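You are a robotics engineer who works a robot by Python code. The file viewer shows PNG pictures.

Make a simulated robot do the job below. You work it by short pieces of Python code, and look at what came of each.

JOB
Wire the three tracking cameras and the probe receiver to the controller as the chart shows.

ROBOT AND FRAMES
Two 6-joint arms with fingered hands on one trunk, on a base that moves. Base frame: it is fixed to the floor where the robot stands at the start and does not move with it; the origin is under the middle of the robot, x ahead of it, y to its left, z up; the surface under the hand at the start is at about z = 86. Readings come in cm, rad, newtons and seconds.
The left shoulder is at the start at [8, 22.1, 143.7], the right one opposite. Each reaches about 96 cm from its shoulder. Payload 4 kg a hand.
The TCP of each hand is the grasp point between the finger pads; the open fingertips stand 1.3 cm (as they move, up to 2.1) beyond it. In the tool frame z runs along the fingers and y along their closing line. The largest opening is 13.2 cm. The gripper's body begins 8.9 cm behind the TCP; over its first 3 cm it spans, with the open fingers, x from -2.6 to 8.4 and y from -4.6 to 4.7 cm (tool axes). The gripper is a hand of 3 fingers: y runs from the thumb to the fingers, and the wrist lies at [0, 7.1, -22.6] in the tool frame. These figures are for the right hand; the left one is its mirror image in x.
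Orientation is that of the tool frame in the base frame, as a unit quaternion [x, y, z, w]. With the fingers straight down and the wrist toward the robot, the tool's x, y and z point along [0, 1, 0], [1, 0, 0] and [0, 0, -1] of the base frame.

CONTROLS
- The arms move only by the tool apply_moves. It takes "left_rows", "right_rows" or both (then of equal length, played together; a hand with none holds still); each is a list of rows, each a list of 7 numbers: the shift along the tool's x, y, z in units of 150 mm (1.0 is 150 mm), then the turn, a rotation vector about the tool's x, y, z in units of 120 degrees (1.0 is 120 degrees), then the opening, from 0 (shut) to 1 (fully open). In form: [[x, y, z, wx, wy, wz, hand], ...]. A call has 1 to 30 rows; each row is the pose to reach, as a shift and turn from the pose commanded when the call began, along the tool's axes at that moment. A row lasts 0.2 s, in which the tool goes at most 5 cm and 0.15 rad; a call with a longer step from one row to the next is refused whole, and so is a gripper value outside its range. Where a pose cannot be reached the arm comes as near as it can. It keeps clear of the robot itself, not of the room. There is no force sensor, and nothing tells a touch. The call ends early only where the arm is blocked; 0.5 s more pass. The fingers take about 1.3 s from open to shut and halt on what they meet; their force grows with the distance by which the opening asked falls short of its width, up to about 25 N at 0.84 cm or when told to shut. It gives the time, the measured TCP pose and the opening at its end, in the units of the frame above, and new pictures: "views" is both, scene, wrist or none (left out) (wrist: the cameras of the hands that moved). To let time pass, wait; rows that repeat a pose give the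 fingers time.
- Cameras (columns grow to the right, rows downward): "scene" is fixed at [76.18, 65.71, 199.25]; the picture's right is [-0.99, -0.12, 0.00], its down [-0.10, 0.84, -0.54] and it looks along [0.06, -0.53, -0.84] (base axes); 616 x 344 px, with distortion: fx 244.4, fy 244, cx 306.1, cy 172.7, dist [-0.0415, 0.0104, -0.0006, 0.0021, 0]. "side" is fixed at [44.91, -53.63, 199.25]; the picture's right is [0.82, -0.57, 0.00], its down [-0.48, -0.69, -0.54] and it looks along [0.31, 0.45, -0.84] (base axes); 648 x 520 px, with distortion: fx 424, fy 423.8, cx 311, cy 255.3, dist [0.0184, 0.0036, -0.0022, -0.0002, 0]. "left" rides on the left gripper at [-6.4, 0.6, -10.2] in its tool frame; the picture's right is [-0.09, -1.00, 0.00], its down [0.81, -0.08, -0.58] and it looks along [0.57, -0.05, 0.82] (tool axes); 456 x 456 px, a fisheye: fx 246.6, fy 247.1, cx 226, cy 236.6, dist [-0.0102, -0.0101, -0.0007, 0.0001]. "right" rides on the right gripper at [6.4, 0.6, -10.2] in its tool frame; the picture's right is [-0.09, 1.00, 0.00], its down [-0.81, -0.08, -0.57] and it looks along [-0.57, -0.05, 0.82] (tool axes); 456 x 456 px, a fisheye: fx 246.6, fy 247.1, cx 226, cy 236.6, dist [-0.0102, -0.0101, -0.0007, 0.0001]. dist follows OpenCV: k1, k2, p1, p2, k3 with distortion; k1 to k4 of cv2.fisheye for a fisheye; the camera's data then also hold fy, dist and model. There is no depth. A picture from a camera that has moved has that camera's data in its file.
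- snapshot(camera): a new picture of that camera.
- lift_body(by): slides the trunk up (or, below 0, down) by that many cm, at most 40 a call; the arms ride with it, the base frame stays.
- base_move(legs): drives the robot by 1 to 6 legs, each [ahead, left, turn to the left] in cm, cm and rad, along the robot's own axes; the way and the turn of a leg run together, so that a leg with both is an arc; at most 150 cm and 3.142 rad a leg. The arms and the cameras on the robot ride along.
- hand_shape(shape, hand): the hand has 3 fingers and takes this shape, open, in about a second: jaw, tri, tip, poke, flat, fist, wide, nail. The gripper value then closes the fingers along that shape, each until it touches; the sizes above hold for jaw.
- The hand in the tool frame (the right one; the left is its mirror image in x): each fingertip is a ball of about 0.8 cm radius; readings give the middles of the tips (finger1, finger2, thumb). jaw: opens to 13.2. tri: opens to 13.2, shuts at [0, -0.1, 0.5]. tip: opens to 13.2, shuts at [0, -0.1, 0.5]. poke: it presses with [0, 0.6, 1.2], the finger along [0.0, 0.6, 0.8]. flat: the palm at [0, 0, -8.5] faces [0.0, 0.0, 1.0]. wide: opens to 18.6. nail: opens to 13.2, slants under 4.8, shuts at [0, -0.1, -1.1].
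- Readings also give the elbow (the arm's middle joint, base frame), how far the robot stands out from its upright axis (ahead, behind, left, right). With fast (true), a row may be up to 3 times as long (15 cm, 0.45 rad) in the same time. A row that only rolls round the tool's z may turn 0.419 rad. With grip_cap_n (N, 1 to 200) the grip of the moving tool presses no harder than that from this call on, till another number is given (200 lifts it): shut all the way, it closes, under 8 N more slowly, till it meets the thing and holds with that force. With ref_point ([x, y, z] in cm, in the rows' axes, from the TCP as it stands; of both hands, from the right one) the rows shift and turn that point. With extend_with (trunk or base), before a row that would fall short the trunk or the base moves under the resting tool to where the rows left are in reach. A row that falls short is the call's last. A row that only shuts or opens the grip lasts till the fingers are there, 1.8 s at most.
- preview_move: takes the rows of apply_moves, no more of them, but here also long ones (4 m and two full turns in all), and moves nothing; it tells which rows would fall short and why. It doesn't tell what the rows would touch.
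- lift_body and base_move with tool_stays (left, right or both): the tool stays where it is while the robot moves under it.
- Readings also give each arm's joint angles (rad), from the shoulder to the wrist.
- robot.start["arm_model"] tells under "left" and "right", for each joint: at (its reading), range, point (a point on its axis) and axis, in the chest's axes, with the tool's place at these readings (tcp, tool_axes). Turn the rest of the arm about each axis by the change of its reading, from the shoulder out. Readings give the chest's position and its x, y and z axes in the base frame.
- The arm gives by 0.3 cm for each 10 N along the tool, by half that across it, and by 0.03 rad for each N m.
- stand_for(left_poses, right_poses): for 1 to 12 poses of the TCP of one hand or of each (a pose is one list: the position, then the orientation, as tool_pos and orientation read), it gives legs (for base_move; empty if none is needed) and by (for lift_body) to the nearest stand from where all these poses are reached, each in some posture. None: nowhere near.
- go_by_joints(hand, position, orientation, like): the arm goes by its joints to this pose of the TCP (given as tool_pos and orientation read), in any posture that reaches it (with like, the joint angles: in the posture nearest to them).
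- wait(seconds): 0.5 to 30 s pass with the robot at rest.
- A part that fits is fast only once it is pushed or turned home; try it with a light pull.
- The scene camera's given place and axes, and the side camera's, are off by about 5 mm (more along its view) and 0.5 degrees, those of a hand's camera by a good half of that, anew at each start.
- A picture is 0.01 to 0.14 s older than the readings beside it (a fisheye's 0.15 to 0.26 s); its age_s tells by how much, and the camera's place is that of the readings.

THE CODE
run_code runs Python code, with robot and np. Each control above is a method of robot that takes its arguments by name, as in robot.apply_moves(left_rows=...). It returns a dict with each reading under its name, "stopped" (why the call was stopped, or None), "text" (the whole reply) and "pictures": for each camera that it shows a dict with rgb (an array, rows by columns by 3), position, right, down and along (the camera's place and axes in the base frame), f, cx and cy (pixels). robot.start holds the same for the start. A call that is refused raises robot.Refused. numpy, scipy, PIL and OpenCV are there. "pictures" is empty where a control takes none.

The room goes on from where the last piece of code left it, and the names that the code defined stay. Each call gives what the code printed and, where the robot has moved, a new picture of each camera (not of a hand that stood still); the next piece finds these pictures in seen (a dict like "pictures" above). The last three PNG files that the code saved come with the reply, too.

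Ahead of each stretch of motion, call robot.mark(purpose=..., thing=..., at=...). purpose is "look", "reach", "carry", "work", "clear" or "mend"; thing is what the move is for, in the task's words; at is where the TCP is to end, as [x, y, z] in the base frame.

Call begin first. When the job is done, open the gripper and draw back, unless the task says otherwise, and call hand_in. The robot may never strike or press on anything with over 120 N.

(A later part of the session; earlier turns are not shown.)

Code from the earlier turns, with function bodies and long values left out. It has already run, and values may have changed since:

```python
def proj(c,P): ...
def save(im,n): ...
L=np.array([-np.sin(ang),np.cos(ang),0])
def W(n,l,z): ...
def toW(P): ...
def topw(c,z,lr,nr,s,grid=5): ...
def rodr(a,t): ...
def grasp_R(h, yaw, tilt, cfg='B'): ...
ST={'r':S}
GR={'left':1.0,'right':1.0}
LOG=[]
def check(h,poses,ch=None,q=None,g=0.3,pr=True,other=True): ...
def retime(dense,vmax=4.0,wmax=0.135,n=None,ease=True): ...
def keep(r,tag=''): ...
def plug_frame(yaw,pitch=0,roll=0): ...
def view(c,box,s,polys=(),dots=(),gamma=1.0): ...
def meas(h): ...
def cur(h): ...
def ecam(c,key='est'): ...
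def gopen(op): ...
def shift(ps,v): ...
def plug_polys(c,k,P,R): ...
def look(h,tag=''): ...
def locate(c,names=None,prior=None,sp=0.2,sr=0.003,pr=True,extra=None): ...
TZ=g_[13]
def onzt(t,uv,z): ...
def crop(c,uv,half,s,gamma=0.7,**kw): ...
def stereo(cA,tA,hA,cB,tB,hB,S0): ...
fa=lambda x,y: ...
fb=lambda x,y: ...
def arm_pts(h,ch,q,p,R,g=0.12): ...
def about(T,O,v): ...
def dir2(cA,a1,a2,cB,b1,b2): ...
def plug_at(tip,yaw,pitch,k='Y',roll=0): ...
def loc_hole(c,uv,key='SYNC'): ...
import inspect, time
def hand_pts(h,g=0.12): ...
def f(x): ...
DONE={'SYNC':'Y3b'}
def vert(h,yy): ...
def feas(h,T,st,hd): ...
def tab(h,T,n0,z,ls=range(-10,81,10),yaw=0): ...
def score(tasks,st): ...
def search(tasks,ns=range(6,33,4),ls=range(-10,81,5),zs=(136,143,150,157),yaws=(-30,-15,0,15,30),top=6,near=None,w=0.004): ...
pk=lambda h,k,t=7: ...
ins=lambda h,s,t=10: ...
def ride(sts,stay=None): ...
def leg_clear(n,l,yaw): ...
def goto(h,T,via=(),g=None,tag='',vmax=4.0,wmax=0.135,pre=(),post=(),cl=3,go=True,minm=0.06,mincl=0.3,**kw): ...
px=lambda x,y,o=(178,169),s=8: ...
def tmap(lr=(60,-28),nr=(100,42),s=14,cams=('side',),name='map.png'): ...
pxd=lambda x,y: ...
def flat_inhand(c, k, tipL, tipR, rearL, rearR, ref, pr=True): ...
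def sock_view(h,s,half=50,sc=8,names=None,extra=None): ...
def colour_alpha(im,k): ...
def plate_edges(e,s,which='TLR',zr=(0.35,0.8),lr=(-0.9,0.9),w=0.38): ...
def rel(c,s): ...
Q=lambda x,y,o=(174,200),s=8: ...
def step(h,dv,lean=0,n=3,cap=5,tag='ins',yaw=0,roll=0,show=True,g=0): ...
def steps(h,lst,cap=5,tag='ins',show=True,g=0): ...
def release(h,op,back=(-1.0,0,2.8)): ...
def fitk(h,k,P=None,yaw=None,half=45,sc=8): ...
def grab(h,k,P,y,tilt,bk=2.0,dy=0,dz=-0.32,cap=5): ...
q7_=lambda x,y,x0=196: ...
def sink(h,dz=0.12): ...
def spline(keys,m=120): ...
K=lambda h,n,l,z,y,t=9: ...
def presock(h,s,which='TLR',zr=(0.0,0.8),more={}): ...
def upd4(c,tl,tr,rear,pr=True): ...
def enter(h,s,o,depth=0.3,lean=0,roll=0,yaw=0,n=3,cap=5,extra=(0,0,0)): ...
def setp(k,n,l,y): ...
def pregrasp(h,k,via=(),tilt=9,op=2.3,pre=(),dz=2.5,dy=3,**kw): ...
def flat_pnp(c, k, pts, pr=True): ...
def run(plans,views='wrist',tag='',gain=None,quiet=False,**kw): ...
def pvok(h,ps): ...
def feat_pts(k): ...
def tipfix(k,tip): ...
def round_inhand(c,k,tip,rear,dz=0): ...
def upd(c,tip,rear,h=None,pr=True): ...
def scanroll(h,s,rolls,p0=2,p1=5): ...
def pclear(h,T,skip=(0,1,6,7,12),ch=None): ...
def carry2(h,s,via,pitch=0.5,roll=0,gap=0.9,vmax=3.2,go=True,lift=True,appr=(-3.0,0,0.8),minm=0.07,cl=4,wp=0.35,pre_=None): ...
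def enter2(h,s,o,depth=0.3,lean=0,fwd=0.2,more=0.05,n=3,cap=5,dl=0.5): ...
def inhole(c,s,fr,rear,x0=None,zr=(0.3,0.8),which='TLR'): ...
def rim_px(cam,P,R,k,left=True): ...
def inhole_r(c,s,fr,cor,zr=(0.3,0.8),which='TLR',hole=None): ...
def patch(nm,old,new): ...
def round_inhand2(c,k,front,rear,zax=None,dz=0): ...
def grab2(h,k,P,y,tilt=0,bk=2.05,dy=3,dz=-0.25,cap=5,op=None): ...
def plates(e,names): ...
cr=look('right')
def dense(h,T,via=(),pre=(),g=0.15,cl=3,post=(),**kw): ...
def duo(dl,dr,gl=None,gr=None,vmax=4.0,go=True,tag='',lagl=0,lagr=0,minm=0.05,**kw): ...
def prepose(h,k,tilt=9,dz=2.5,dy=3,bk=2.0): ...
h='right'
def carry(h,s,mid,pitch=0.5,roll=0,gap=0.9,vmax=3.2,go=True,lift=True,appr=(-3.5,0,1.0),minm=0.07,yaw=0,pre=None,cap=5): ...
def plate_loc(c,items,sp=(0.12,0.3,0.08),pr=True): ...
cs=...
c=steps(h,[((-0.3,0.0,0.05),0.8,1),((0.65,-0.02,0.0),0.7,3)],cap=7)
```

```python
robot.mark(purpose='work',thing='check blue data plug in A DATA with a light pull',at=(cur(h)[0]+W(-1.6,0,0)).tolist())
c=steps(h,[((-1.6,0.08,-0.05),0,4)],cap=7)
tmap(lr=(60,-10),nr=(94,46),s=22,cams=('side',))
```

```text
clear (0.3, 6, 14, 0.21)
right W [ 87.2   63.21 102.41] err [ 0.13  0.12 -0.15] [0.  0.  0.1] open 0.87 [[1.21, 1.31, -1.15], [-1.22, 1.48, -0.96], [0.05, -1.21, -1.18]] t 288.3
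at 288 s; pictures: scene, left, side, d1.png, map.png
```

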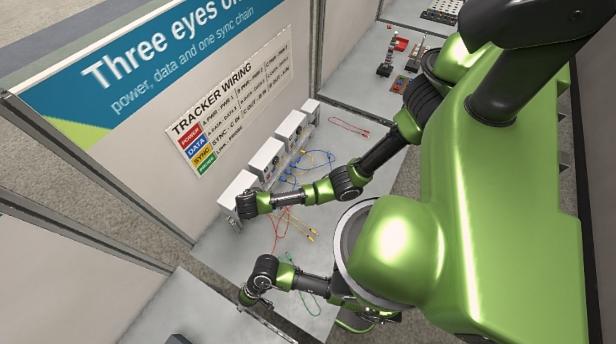

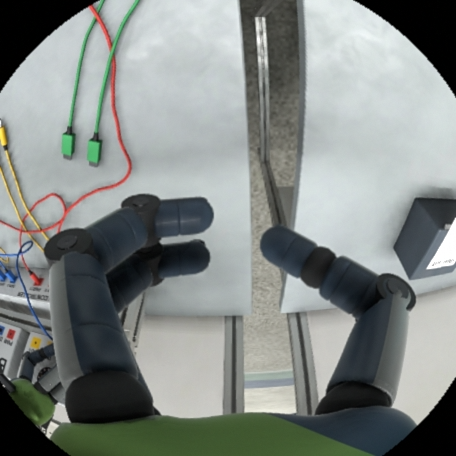

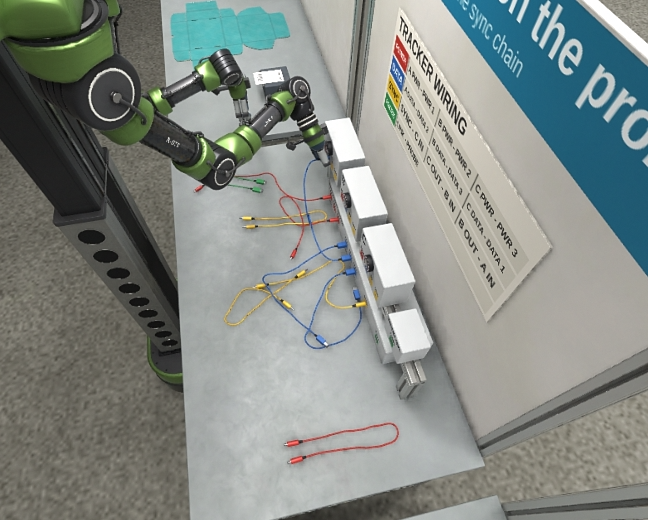

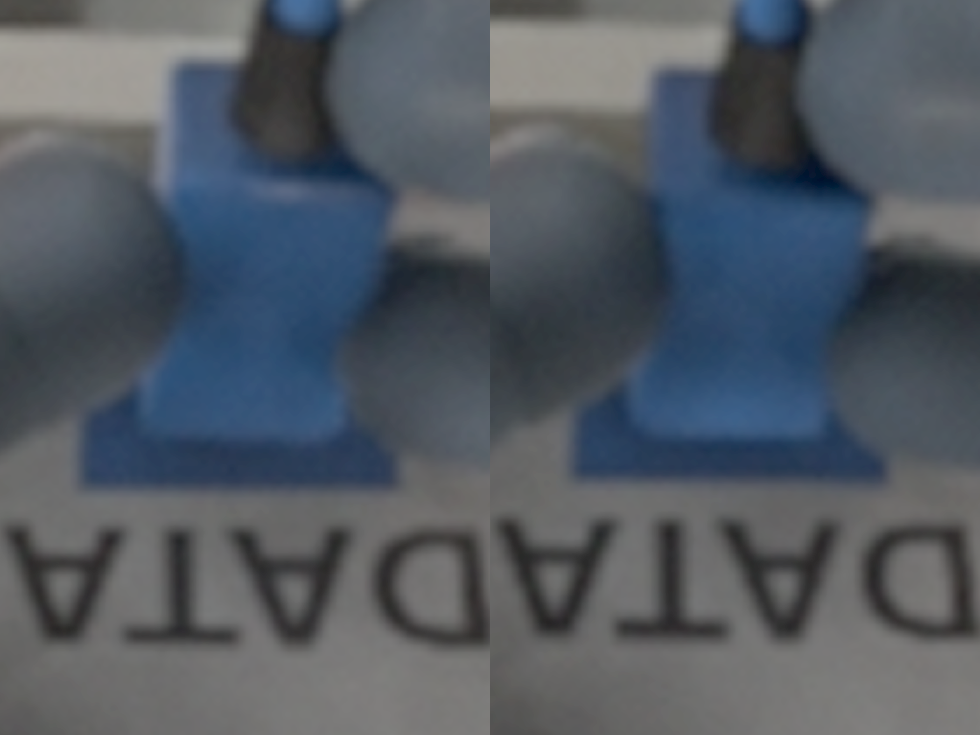

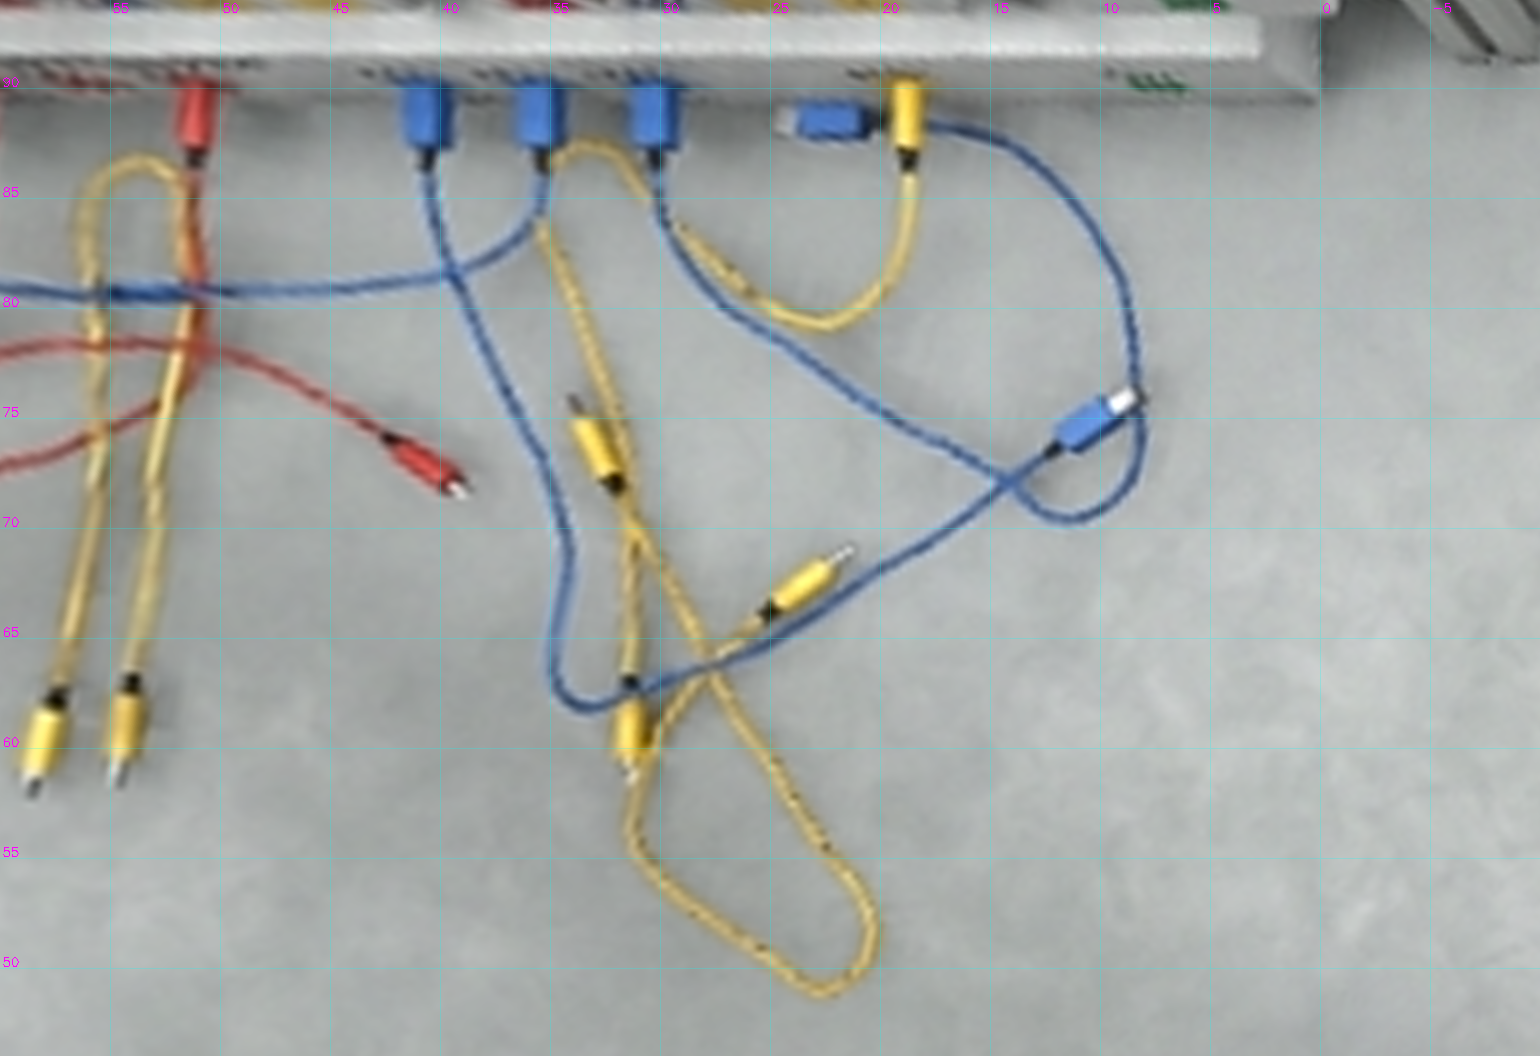

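```python
DONE['ADATA']='B3a'
def tipK(n,l,z,y,t=0,ro=0):
    R=grasp_R('right',y,t); R=rodr(plug_frame(y)[:,0],np.radians(ro))@R; return (W(n,l,z),R)
for a in ((83.3,10.5,93,35),(83.3,10.5,87.4,35),(80,4,88.5,45),(74,0,88.5,25),(68,-1,88,0),(68,-1,89,0,0,40),(68,-1,89,0,0,-40),(76,14,99,25)):
    print(a,pclear(h,tipK(*a)))
setp('B1a',78.5,1,10); print(pclear(h,pk(h,'B1a',10)))
T0=cur(h); Tq=tipK(80,11,94,35,5)
dr=dense(h,Tq,via=[W(74,45,108),W(74,25,103)],pre=[shift(T0,W(-0.7,0,1.4)),about(shift(T0,W(-3.2,0,3.0)),T0[0],-5*L)]); ps=retime(dr); check(h,ps,g=0.2); print([toW(p[0]).round(0).tolist() for p in ps[::2]]); pvok(h,ps)
```

```text
(83.3, 10.5, 93, 35) (1.8, 1, 24, 0.56)
(83.3, 10.5, 87.4, 35) (1.4, 0, 15, 0.66)
(80, 4, 88.5, 45) (3.9, 0, 15, 0.13)
(74, 0, 88.5, 25) (10.9, 2, 25, 0.46)
(68, -1, 88, 0) (15.6, 1, 36, 0.89)
(68, -1, 89, 0, 0, 40) (15.0, 2, 36, 0.43)
(68, -1, 89, 0, 0, -40) (14.3, 4, 35, 0.91)
(76, 14, 99, 25) (7.7, 4, 24, 0.67)
(9.1, 2, 25, 0.87)
right {'n': 18, 'marg': np.float64(0.12), 'at': 1, 'jstep': np.float64(0.18), 'clear': (0.4, 6, 13), 'cat': 0, 'other': np.float64(6.6), 'qend': [0.47, -0.01, 1.6, -0.31, -0.94, -2.52]}
[[87.0, 63.0, 104.0], [83.0, 60.0, 105.0], [80.0, 53.0, 105.0], [78.0, 46.0, 106.0], [76.0, 39.0, 105.0], [76.0, 31.0, 103.0], [77.0, 24.0, 100.0], [78.0, 17.0, 98.0], [80.0, 12.0, 95.0]]
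preview: every row is in reach
at 288 s; pictures: scene, side
```

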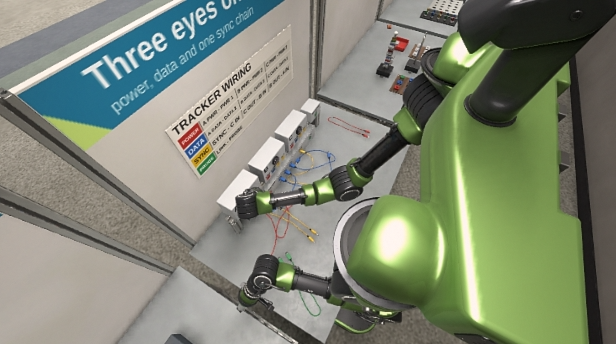

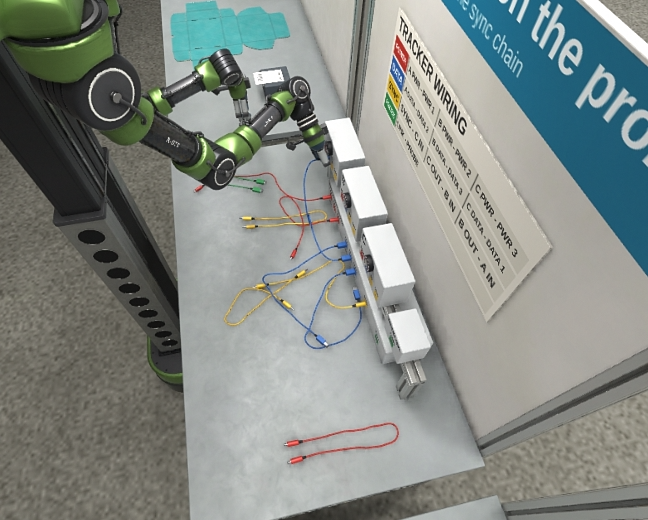

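```python
up=release(h,2.1,back=(-1.5,0,2.8))
T0=cur(h); Tq=tipK(81.5,10.6,92.5,33,2)
dr=dense(h,Tq,via=[W(75,45,108),W(75,25,102)],pre=[shift(T0,W(-0.7,0,1.4)),about(shift(T0,W(-3.2,0,3.0)),T0[0],-5*L)]); ps=retime(dr); d=check(h,ps,g=0.2)
robot.mark(purpose='reach',thing='cord of the blue data lead lying against the panel',at=Tq[0].tolist())
r=run({h:(ps,None)},tag='precord',views='none')
r=keep(robot.hand_shape(shape='tip',hand='right')); GR[h]=1.0; time.sleep(0.35)
c=look(h); c['meas']=meas(h); locate(c,['SYNC','PROBE','D3','D2','CIN','COUT','CDATA'])
save(topw(ecam(c,'loc'),TZ+0.2,(28,-4),(92,68),40,grid=2),'map.png')
```

```text
right W [ 86.88  63.07 102.48] err [-0.18 -0.02 -0.09] [-0.1 -0.   0.1] open 2.27  t 290.1
right {'n': 18, 'marg': np.float64(0.13), 'at': 1, 'jstep': np.float64(0.17), 'clear': (0.4, 6, 13), 'cat': 0, 'other': np.float64(6.6), 'qend': [0.43, 0.06, 1.47, -0.41, -0.95, -2.42]}
right W [81.43 10.64 92.6 ] err [-0.07  0.04  0.1 ] [ 0.   0.1 -0.2] open 2.27  t 295.1
no landmarks
at 296 s; pictures: scene, right, side, map.png
```

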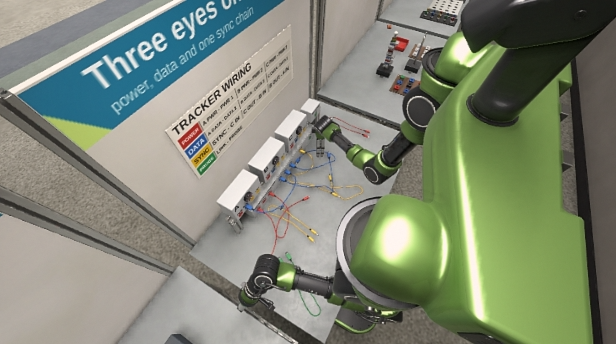

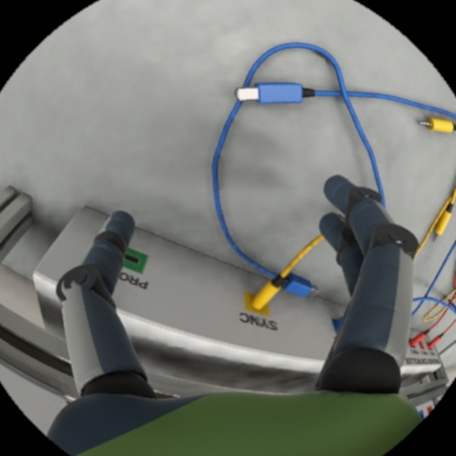

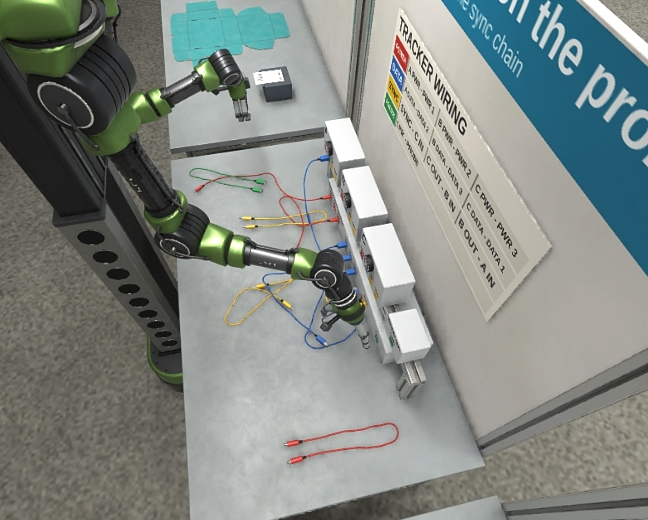

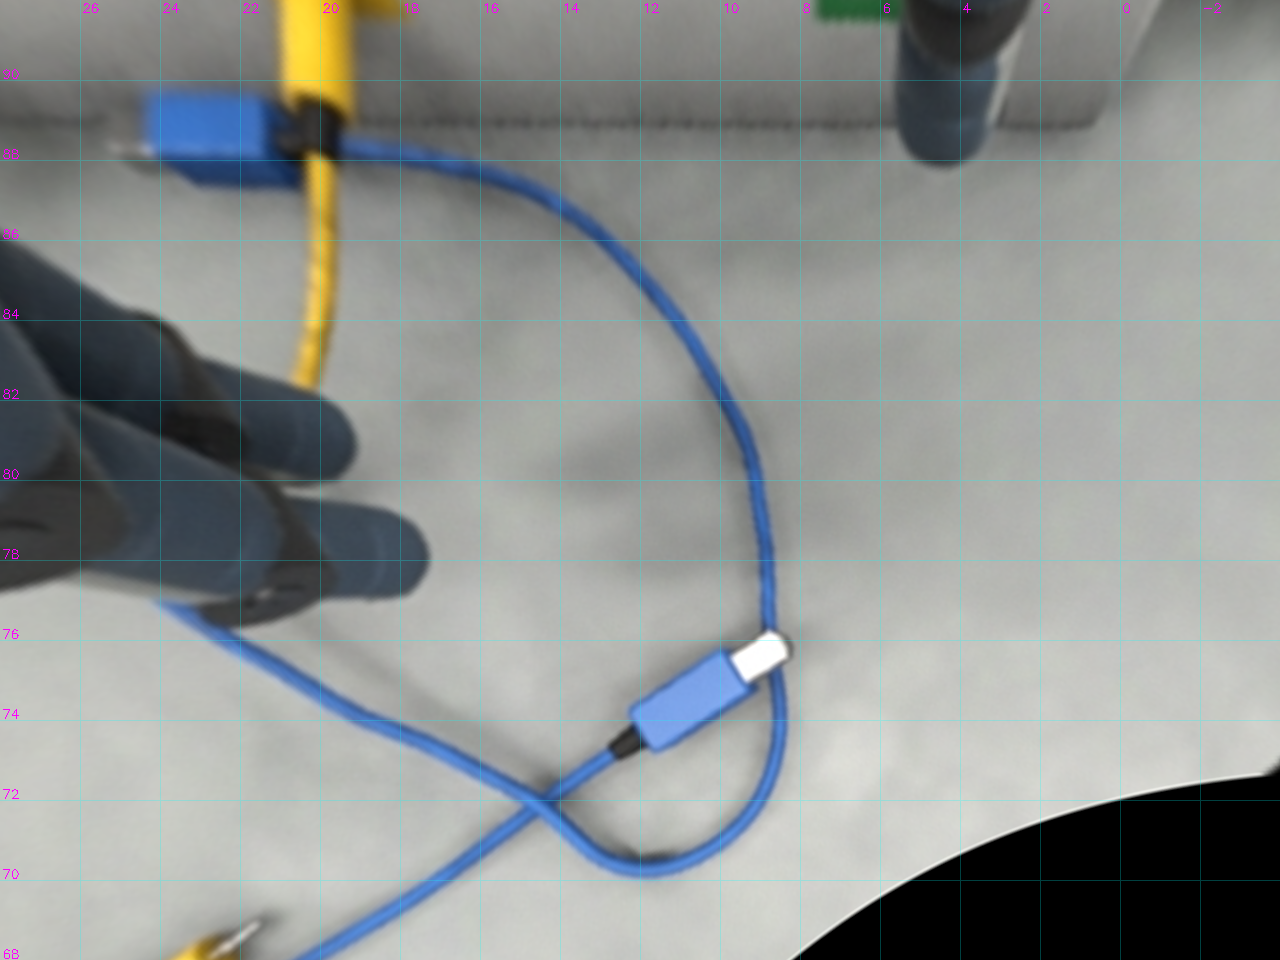

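```python
e=ecam(c,'est'); P2_=W(74.5,10.65,TZ+0.55)
def polysB(e,P,y,ro): return plug_polys(e,'B',P,plug_frame(y,0,ro))
im1=crop(e,proj(e,P2_),50,8,gamma=0.8); im2=crop(e,proj(e,P2_),50,8,gamma=0.8,polys=polysB(e,W(74.45,10.7,TZ+0.725),-58,90))
e2=ecam(cr,'est'); im3=crop(e2,proj(e2,P2_),50,8,gamma=0.8); im4=crop(e2,proj(e2,P2_),50,8,gamma=0.8,polys=polysB(e2,W(74.45,10.7,TZ+0.725),-58,90))
save(np.vstack([np.hstack([im1,im2]),np.hstack([im3,im4])]),'a.png')
save(crop(e,proj(e,W(88.3,21.5,TZ+0.7)),35,12,gamma=0.7),'b.png')
```

```text
crop origin 230 39 scale 8
crop origin 230 39 scale 8
crop origin 139 107 scale 8
crop origin 139 107 scale 8
crop origin 259 250 scale 12
at 296 s; pictures: a.png, b.png
```

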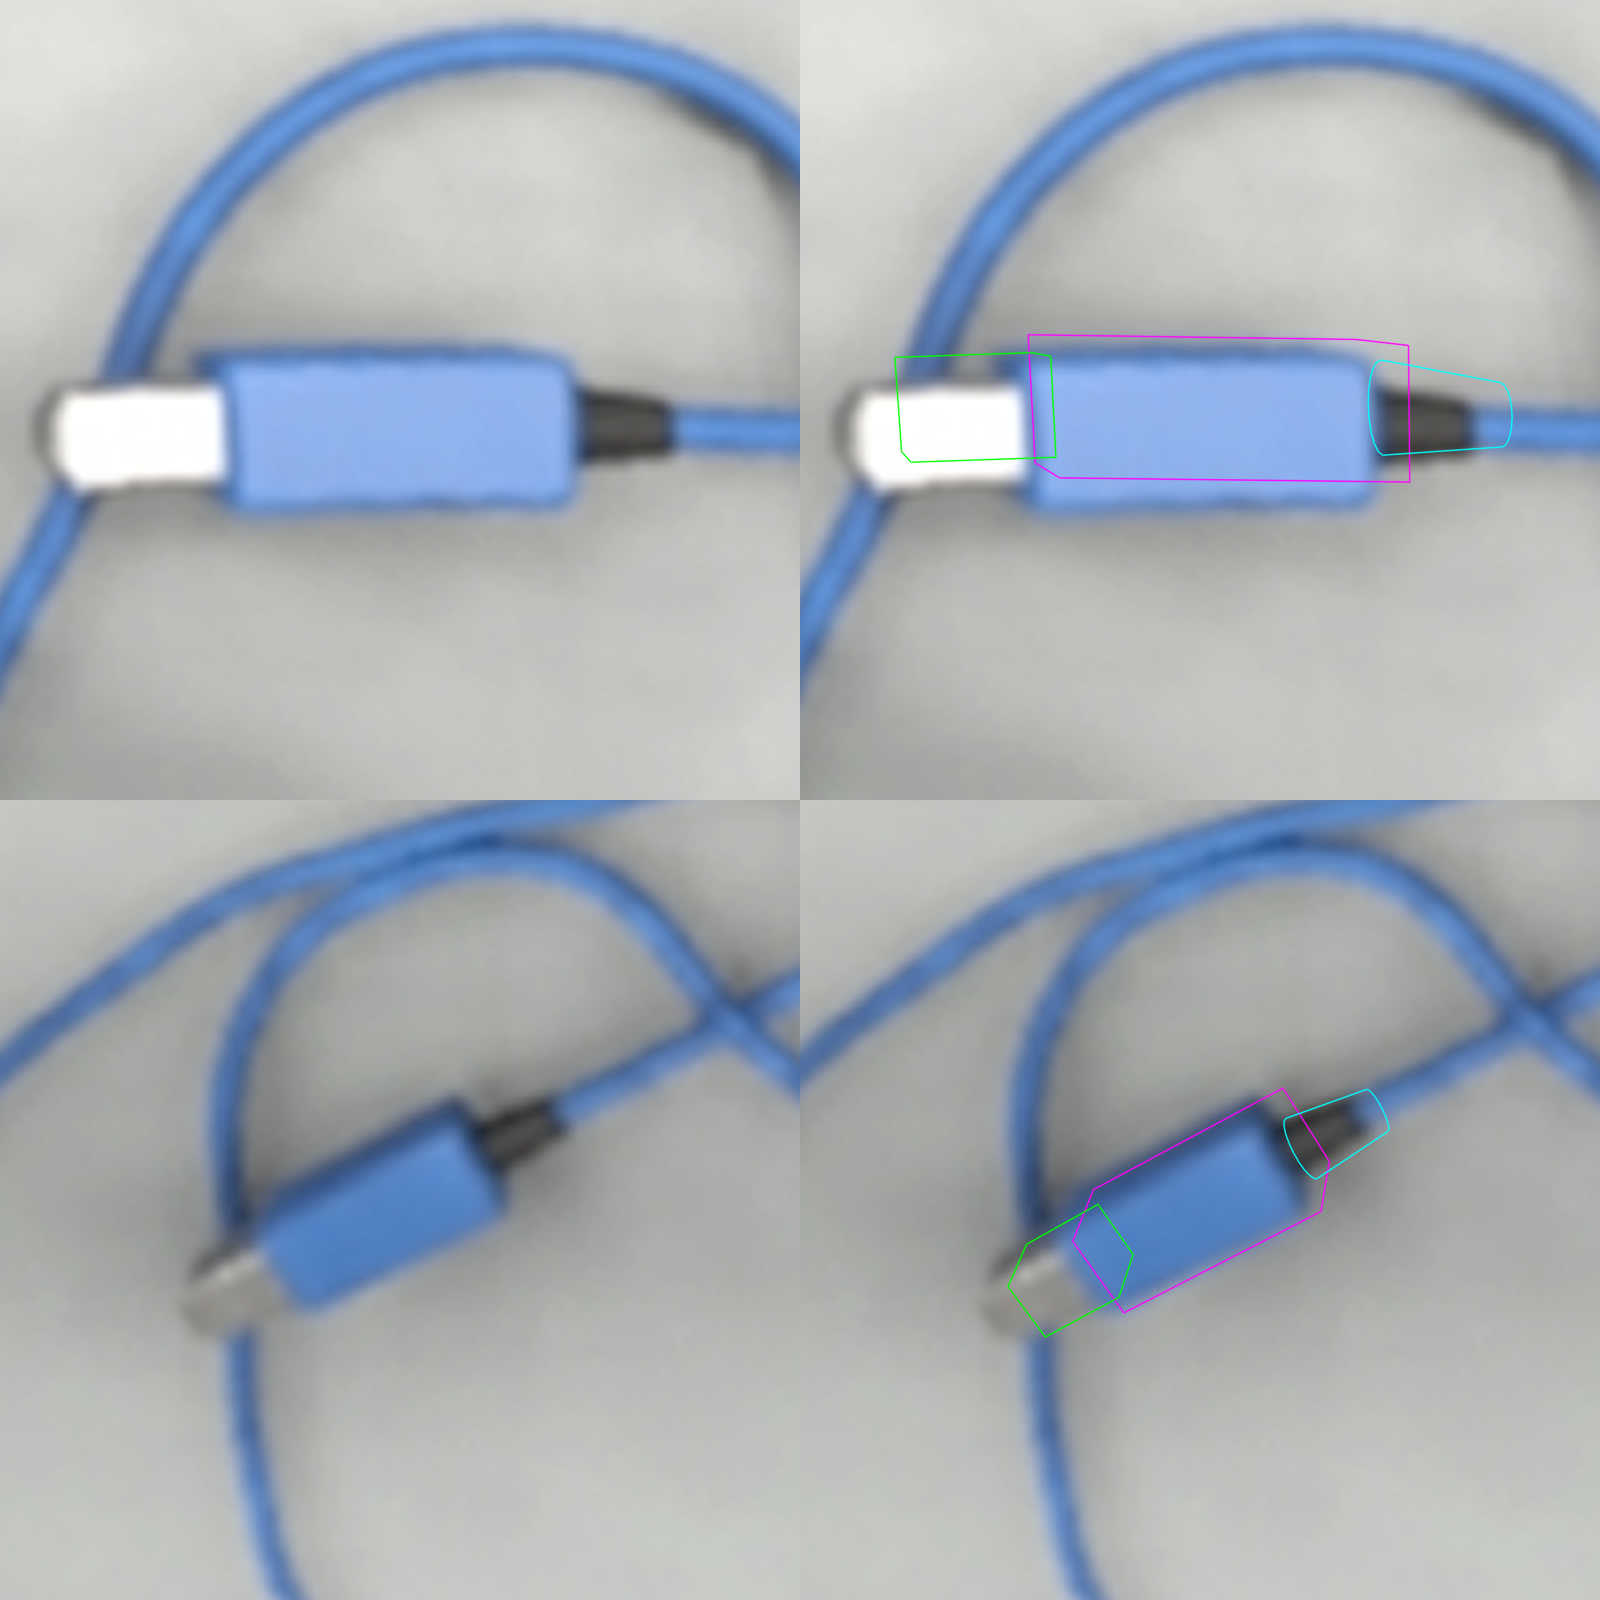

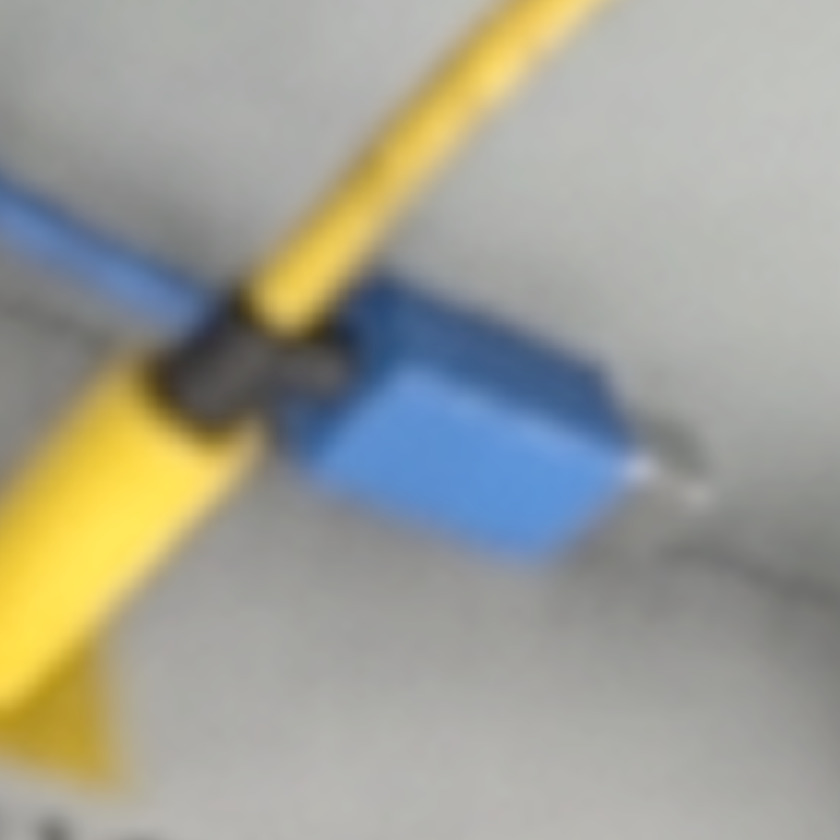

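```python
T1=tipK(83.45,10.85,87.38,33); T0=cur(h)
robot.mark(purpose='reach',thing='cord of the blue data lead lying against the panel',at=T1[0].tolist())
ps=retime(spline([T0,shift(T1,W(-0.4,0,2.2)),T1]),1.3,0.1); check(h,ps[-2:],g=0.2)
g=np.interp(np.arange(1,len(ps)+1),[0,len(ps)-1],[1,gopen(2.2)])
r=run({h:(ps,g)},tag='cord'); c1=ST[h]
r=run({h:([T1,T1],0)},tag='cord',grip_cap_n=12); c=ST[h]
save(np.hstack([view(x,(150,170,310,330),5,gamma=0.7) for x in (c1,c)]),'d1.png')
```

```text
right {'n': 2, 'marg': np.float64(0.72), 'at': 0, 'jstep': np.float64(0.25), 'clear': (1.1, 0, 15), 'cat': 0, 'other': np.float64(34.6), 'qend': [0.39, 0.16, 1.2, -0.53, -0.83, -2.28]}
right W [83.25 10.88 87.3 ] err [-0.2   0.03 -0.08] [0.2 0.3 0.3] open 2.92  t 298.0
right W [83.37 10.91 87.54] err [-0.08  0.06  0.16] [0.1 0.2 0.2] open 0.0 [[1.15, 0.53, 0.6], [-1.26, 0.47, 0.66], [-0.04, -0.7, 0.47]] t 299.8
at 300 s; pictures: scene, right, side, d1.png
```

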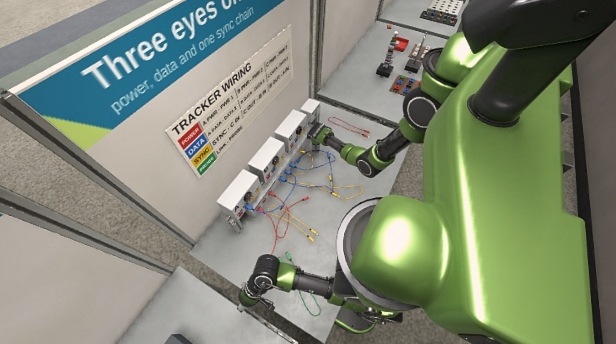

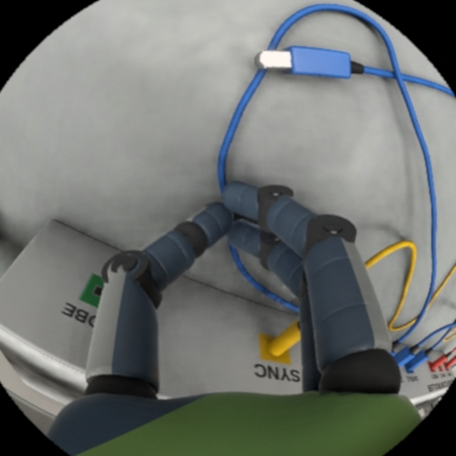

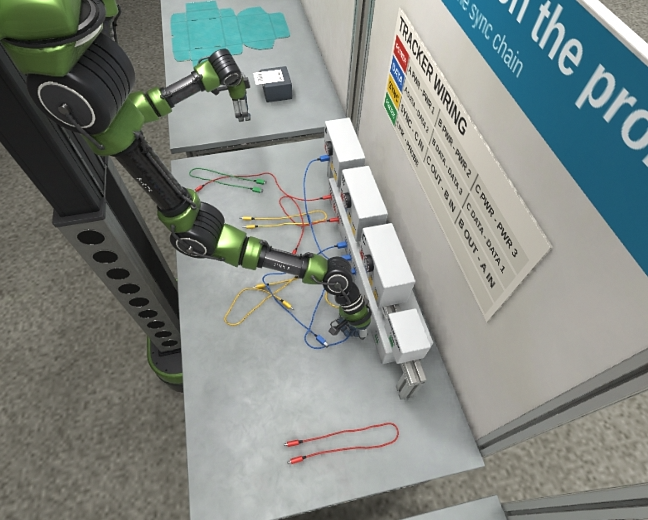

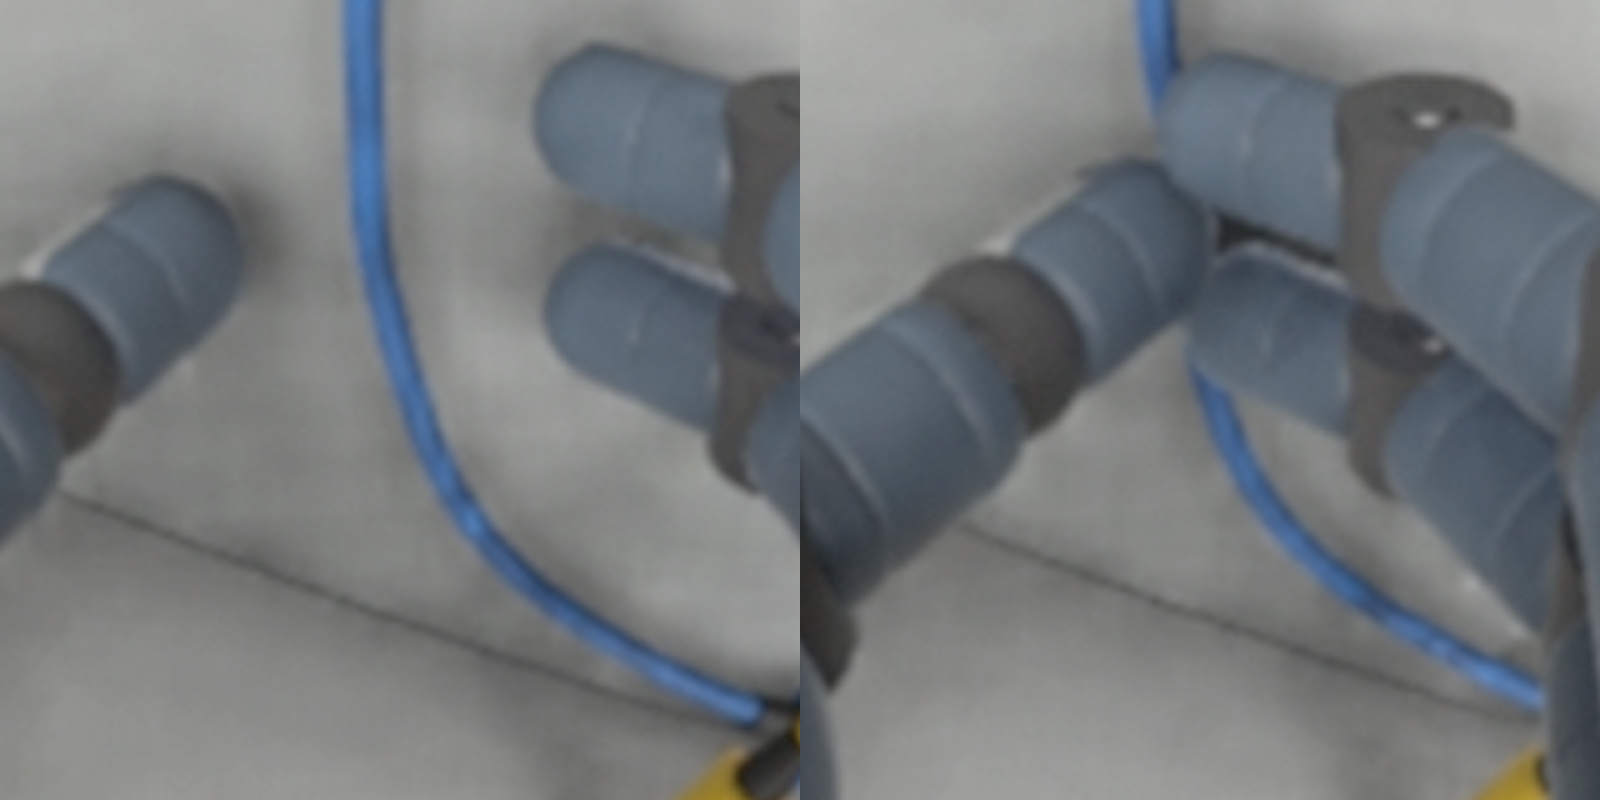

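```python
T0=cur(h); keys=[T0,tipK(80.5,6.5,87.75,40),tipK(76,2,87.9,30)]
ps=retime(spline(keys),1.6,0.1); check(h,ps,g=0.0)
robot.mark(purpose='work',thing='draw blue data plug out from the panel by its cord',at=keys[-1][0].tolist())
r=run({h:(ps,0)},tag='drag',grip_cap_n=12); c=ST[h]
save(view(c,(0,0,456,456),3,gamma=0.8),'a.png')
```

```text
right {'n': 10, 'marg': np.float64(0.36), 'at': 5, 'jstep': np.float64(0.11), 'clear': (1.5, 8, 0), 'cat': 0, 'other': np.float64(34.4), 'qend': [0.66, 0.1, 1.29, -0.37, -0.76, -2.56]}
right W [75.9   1.89 87.73] err [-0.1  -0.11 -0.17] [ 0.2 -0.  -0. ] open 0.0 [[1.25, 0.16, 0.53], [-1.17, 0.34, 0.52], [0.02, -0.27, 0.37]] t 302.4
at 302 s; pictures: scene, right, side, a.png
```

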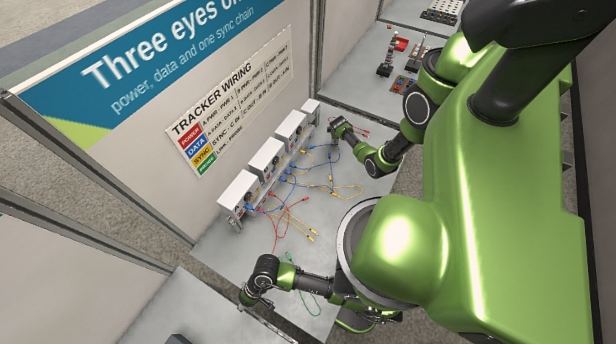

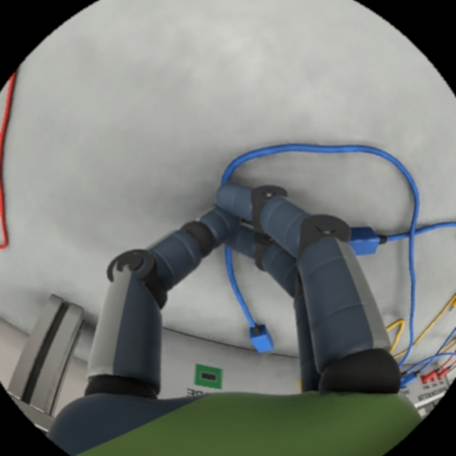

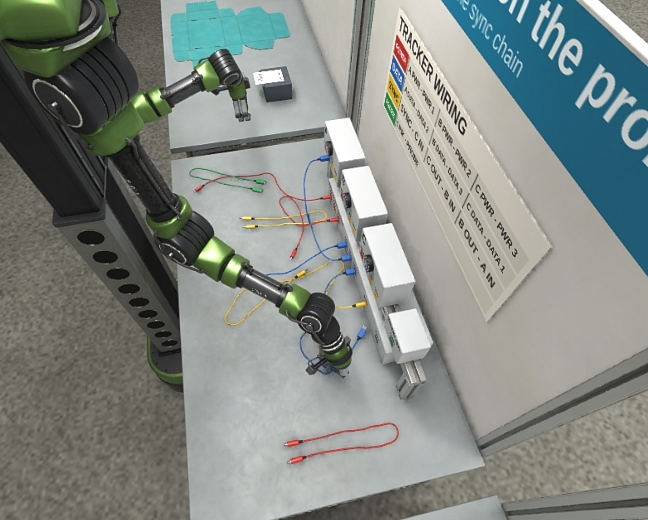

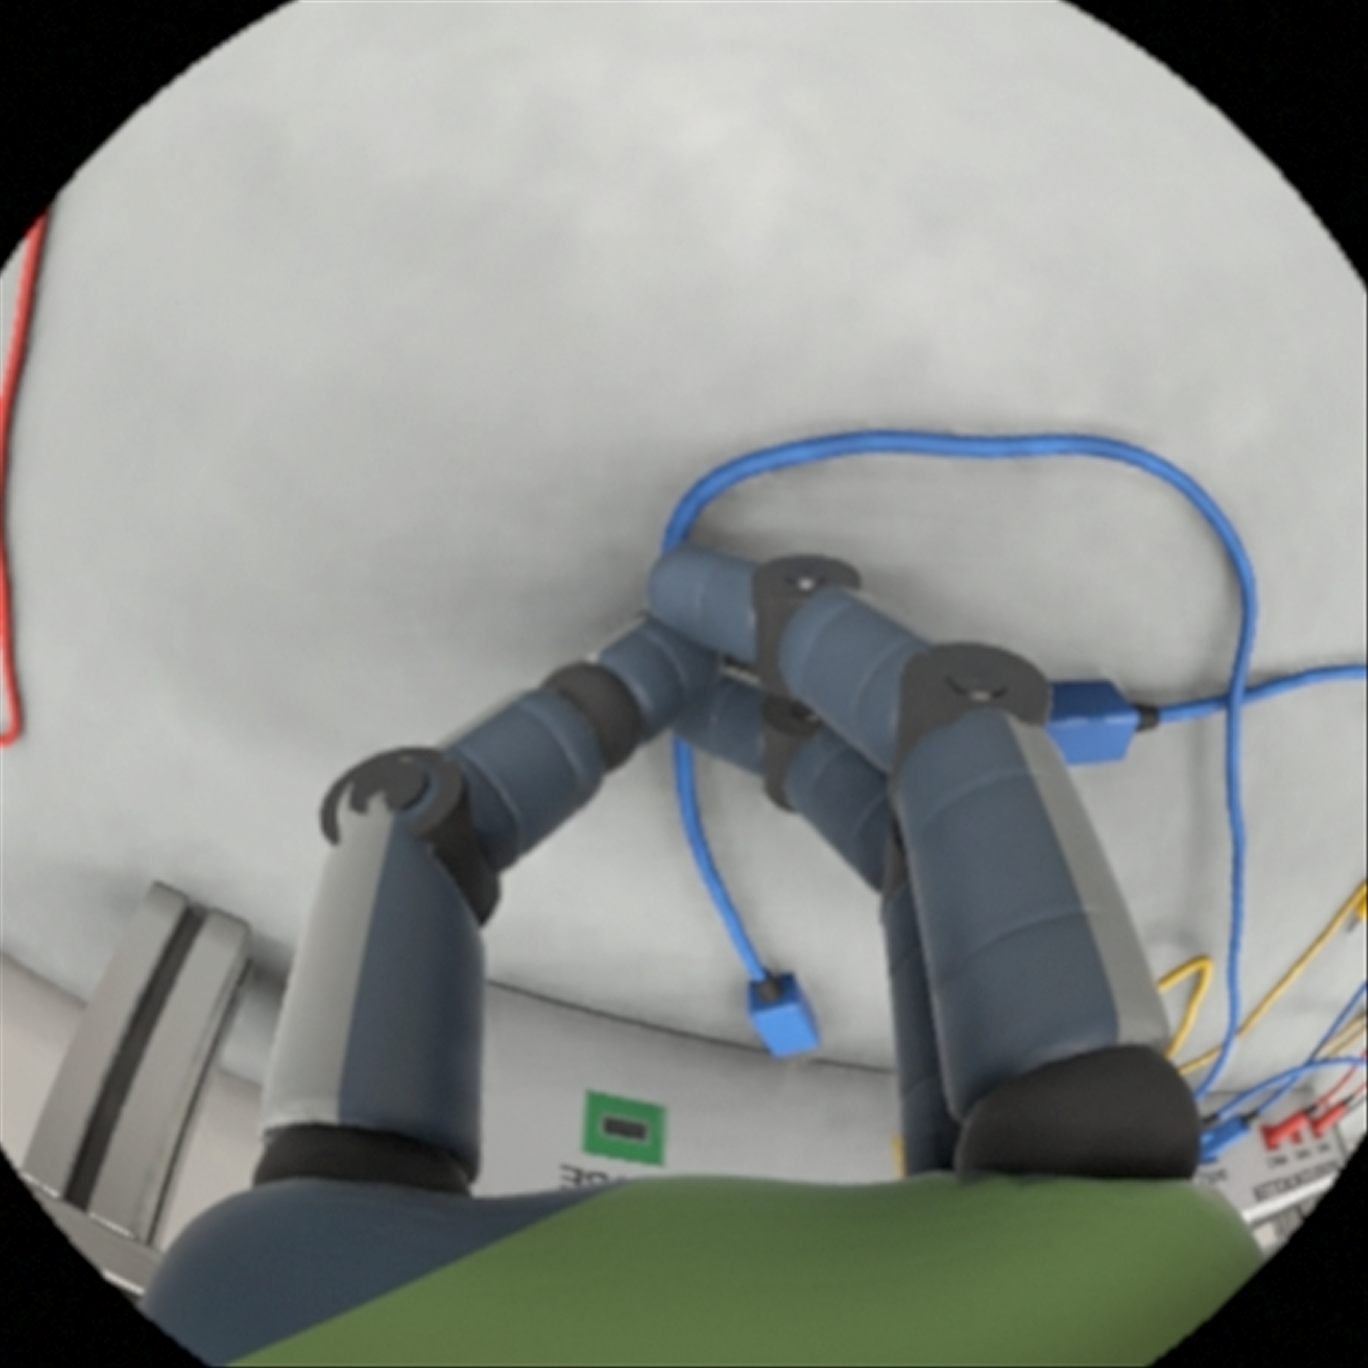

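```python
T0=cur(h); keys=[T0,tipK(71.5,0,87.9,5),tipK(68,0.5,87.8,-27)]
ps=retime(spline(keys),1.6,0.11); check(h,ps,g=0.0)
robot.mark(purpose='work',thing='draw blue data plug out from the panel by its cord',at=keys[-1][0].tolist())
r=run({h:(ps,0)},tag='drag',grip_cap_n=12); c=ST[h]
save(view(c,(0,0,456,456),3,gamma=0.8),'a.png'); tmap(lr=(30,-15),nr=(92,58),s=24,cams=('scene',))
```

```text
right {'n': 12, 'marg': np.float64(0.47), 'at': 0, 'jstep': np.float64(0.1), 'clear': (1.9, 8, 0), 'cat': 0, 'other': np.float64(34.1), 'qend': [0.7, 0.09, 1.29, -0.71, -1.29, -1.62]}
right W [67.96  0.51 87.76] err [-0.04  0.01 -0.04] [-0.1  0.1  0.1] open 0.0 [[1.24, 0.23, 0.6], [-1.17, 0.34, 0.52], [0.03, -0.29, 0.28]] t 305.8
at 308 s; pictures: scene, right, side, a.png, map.png
```

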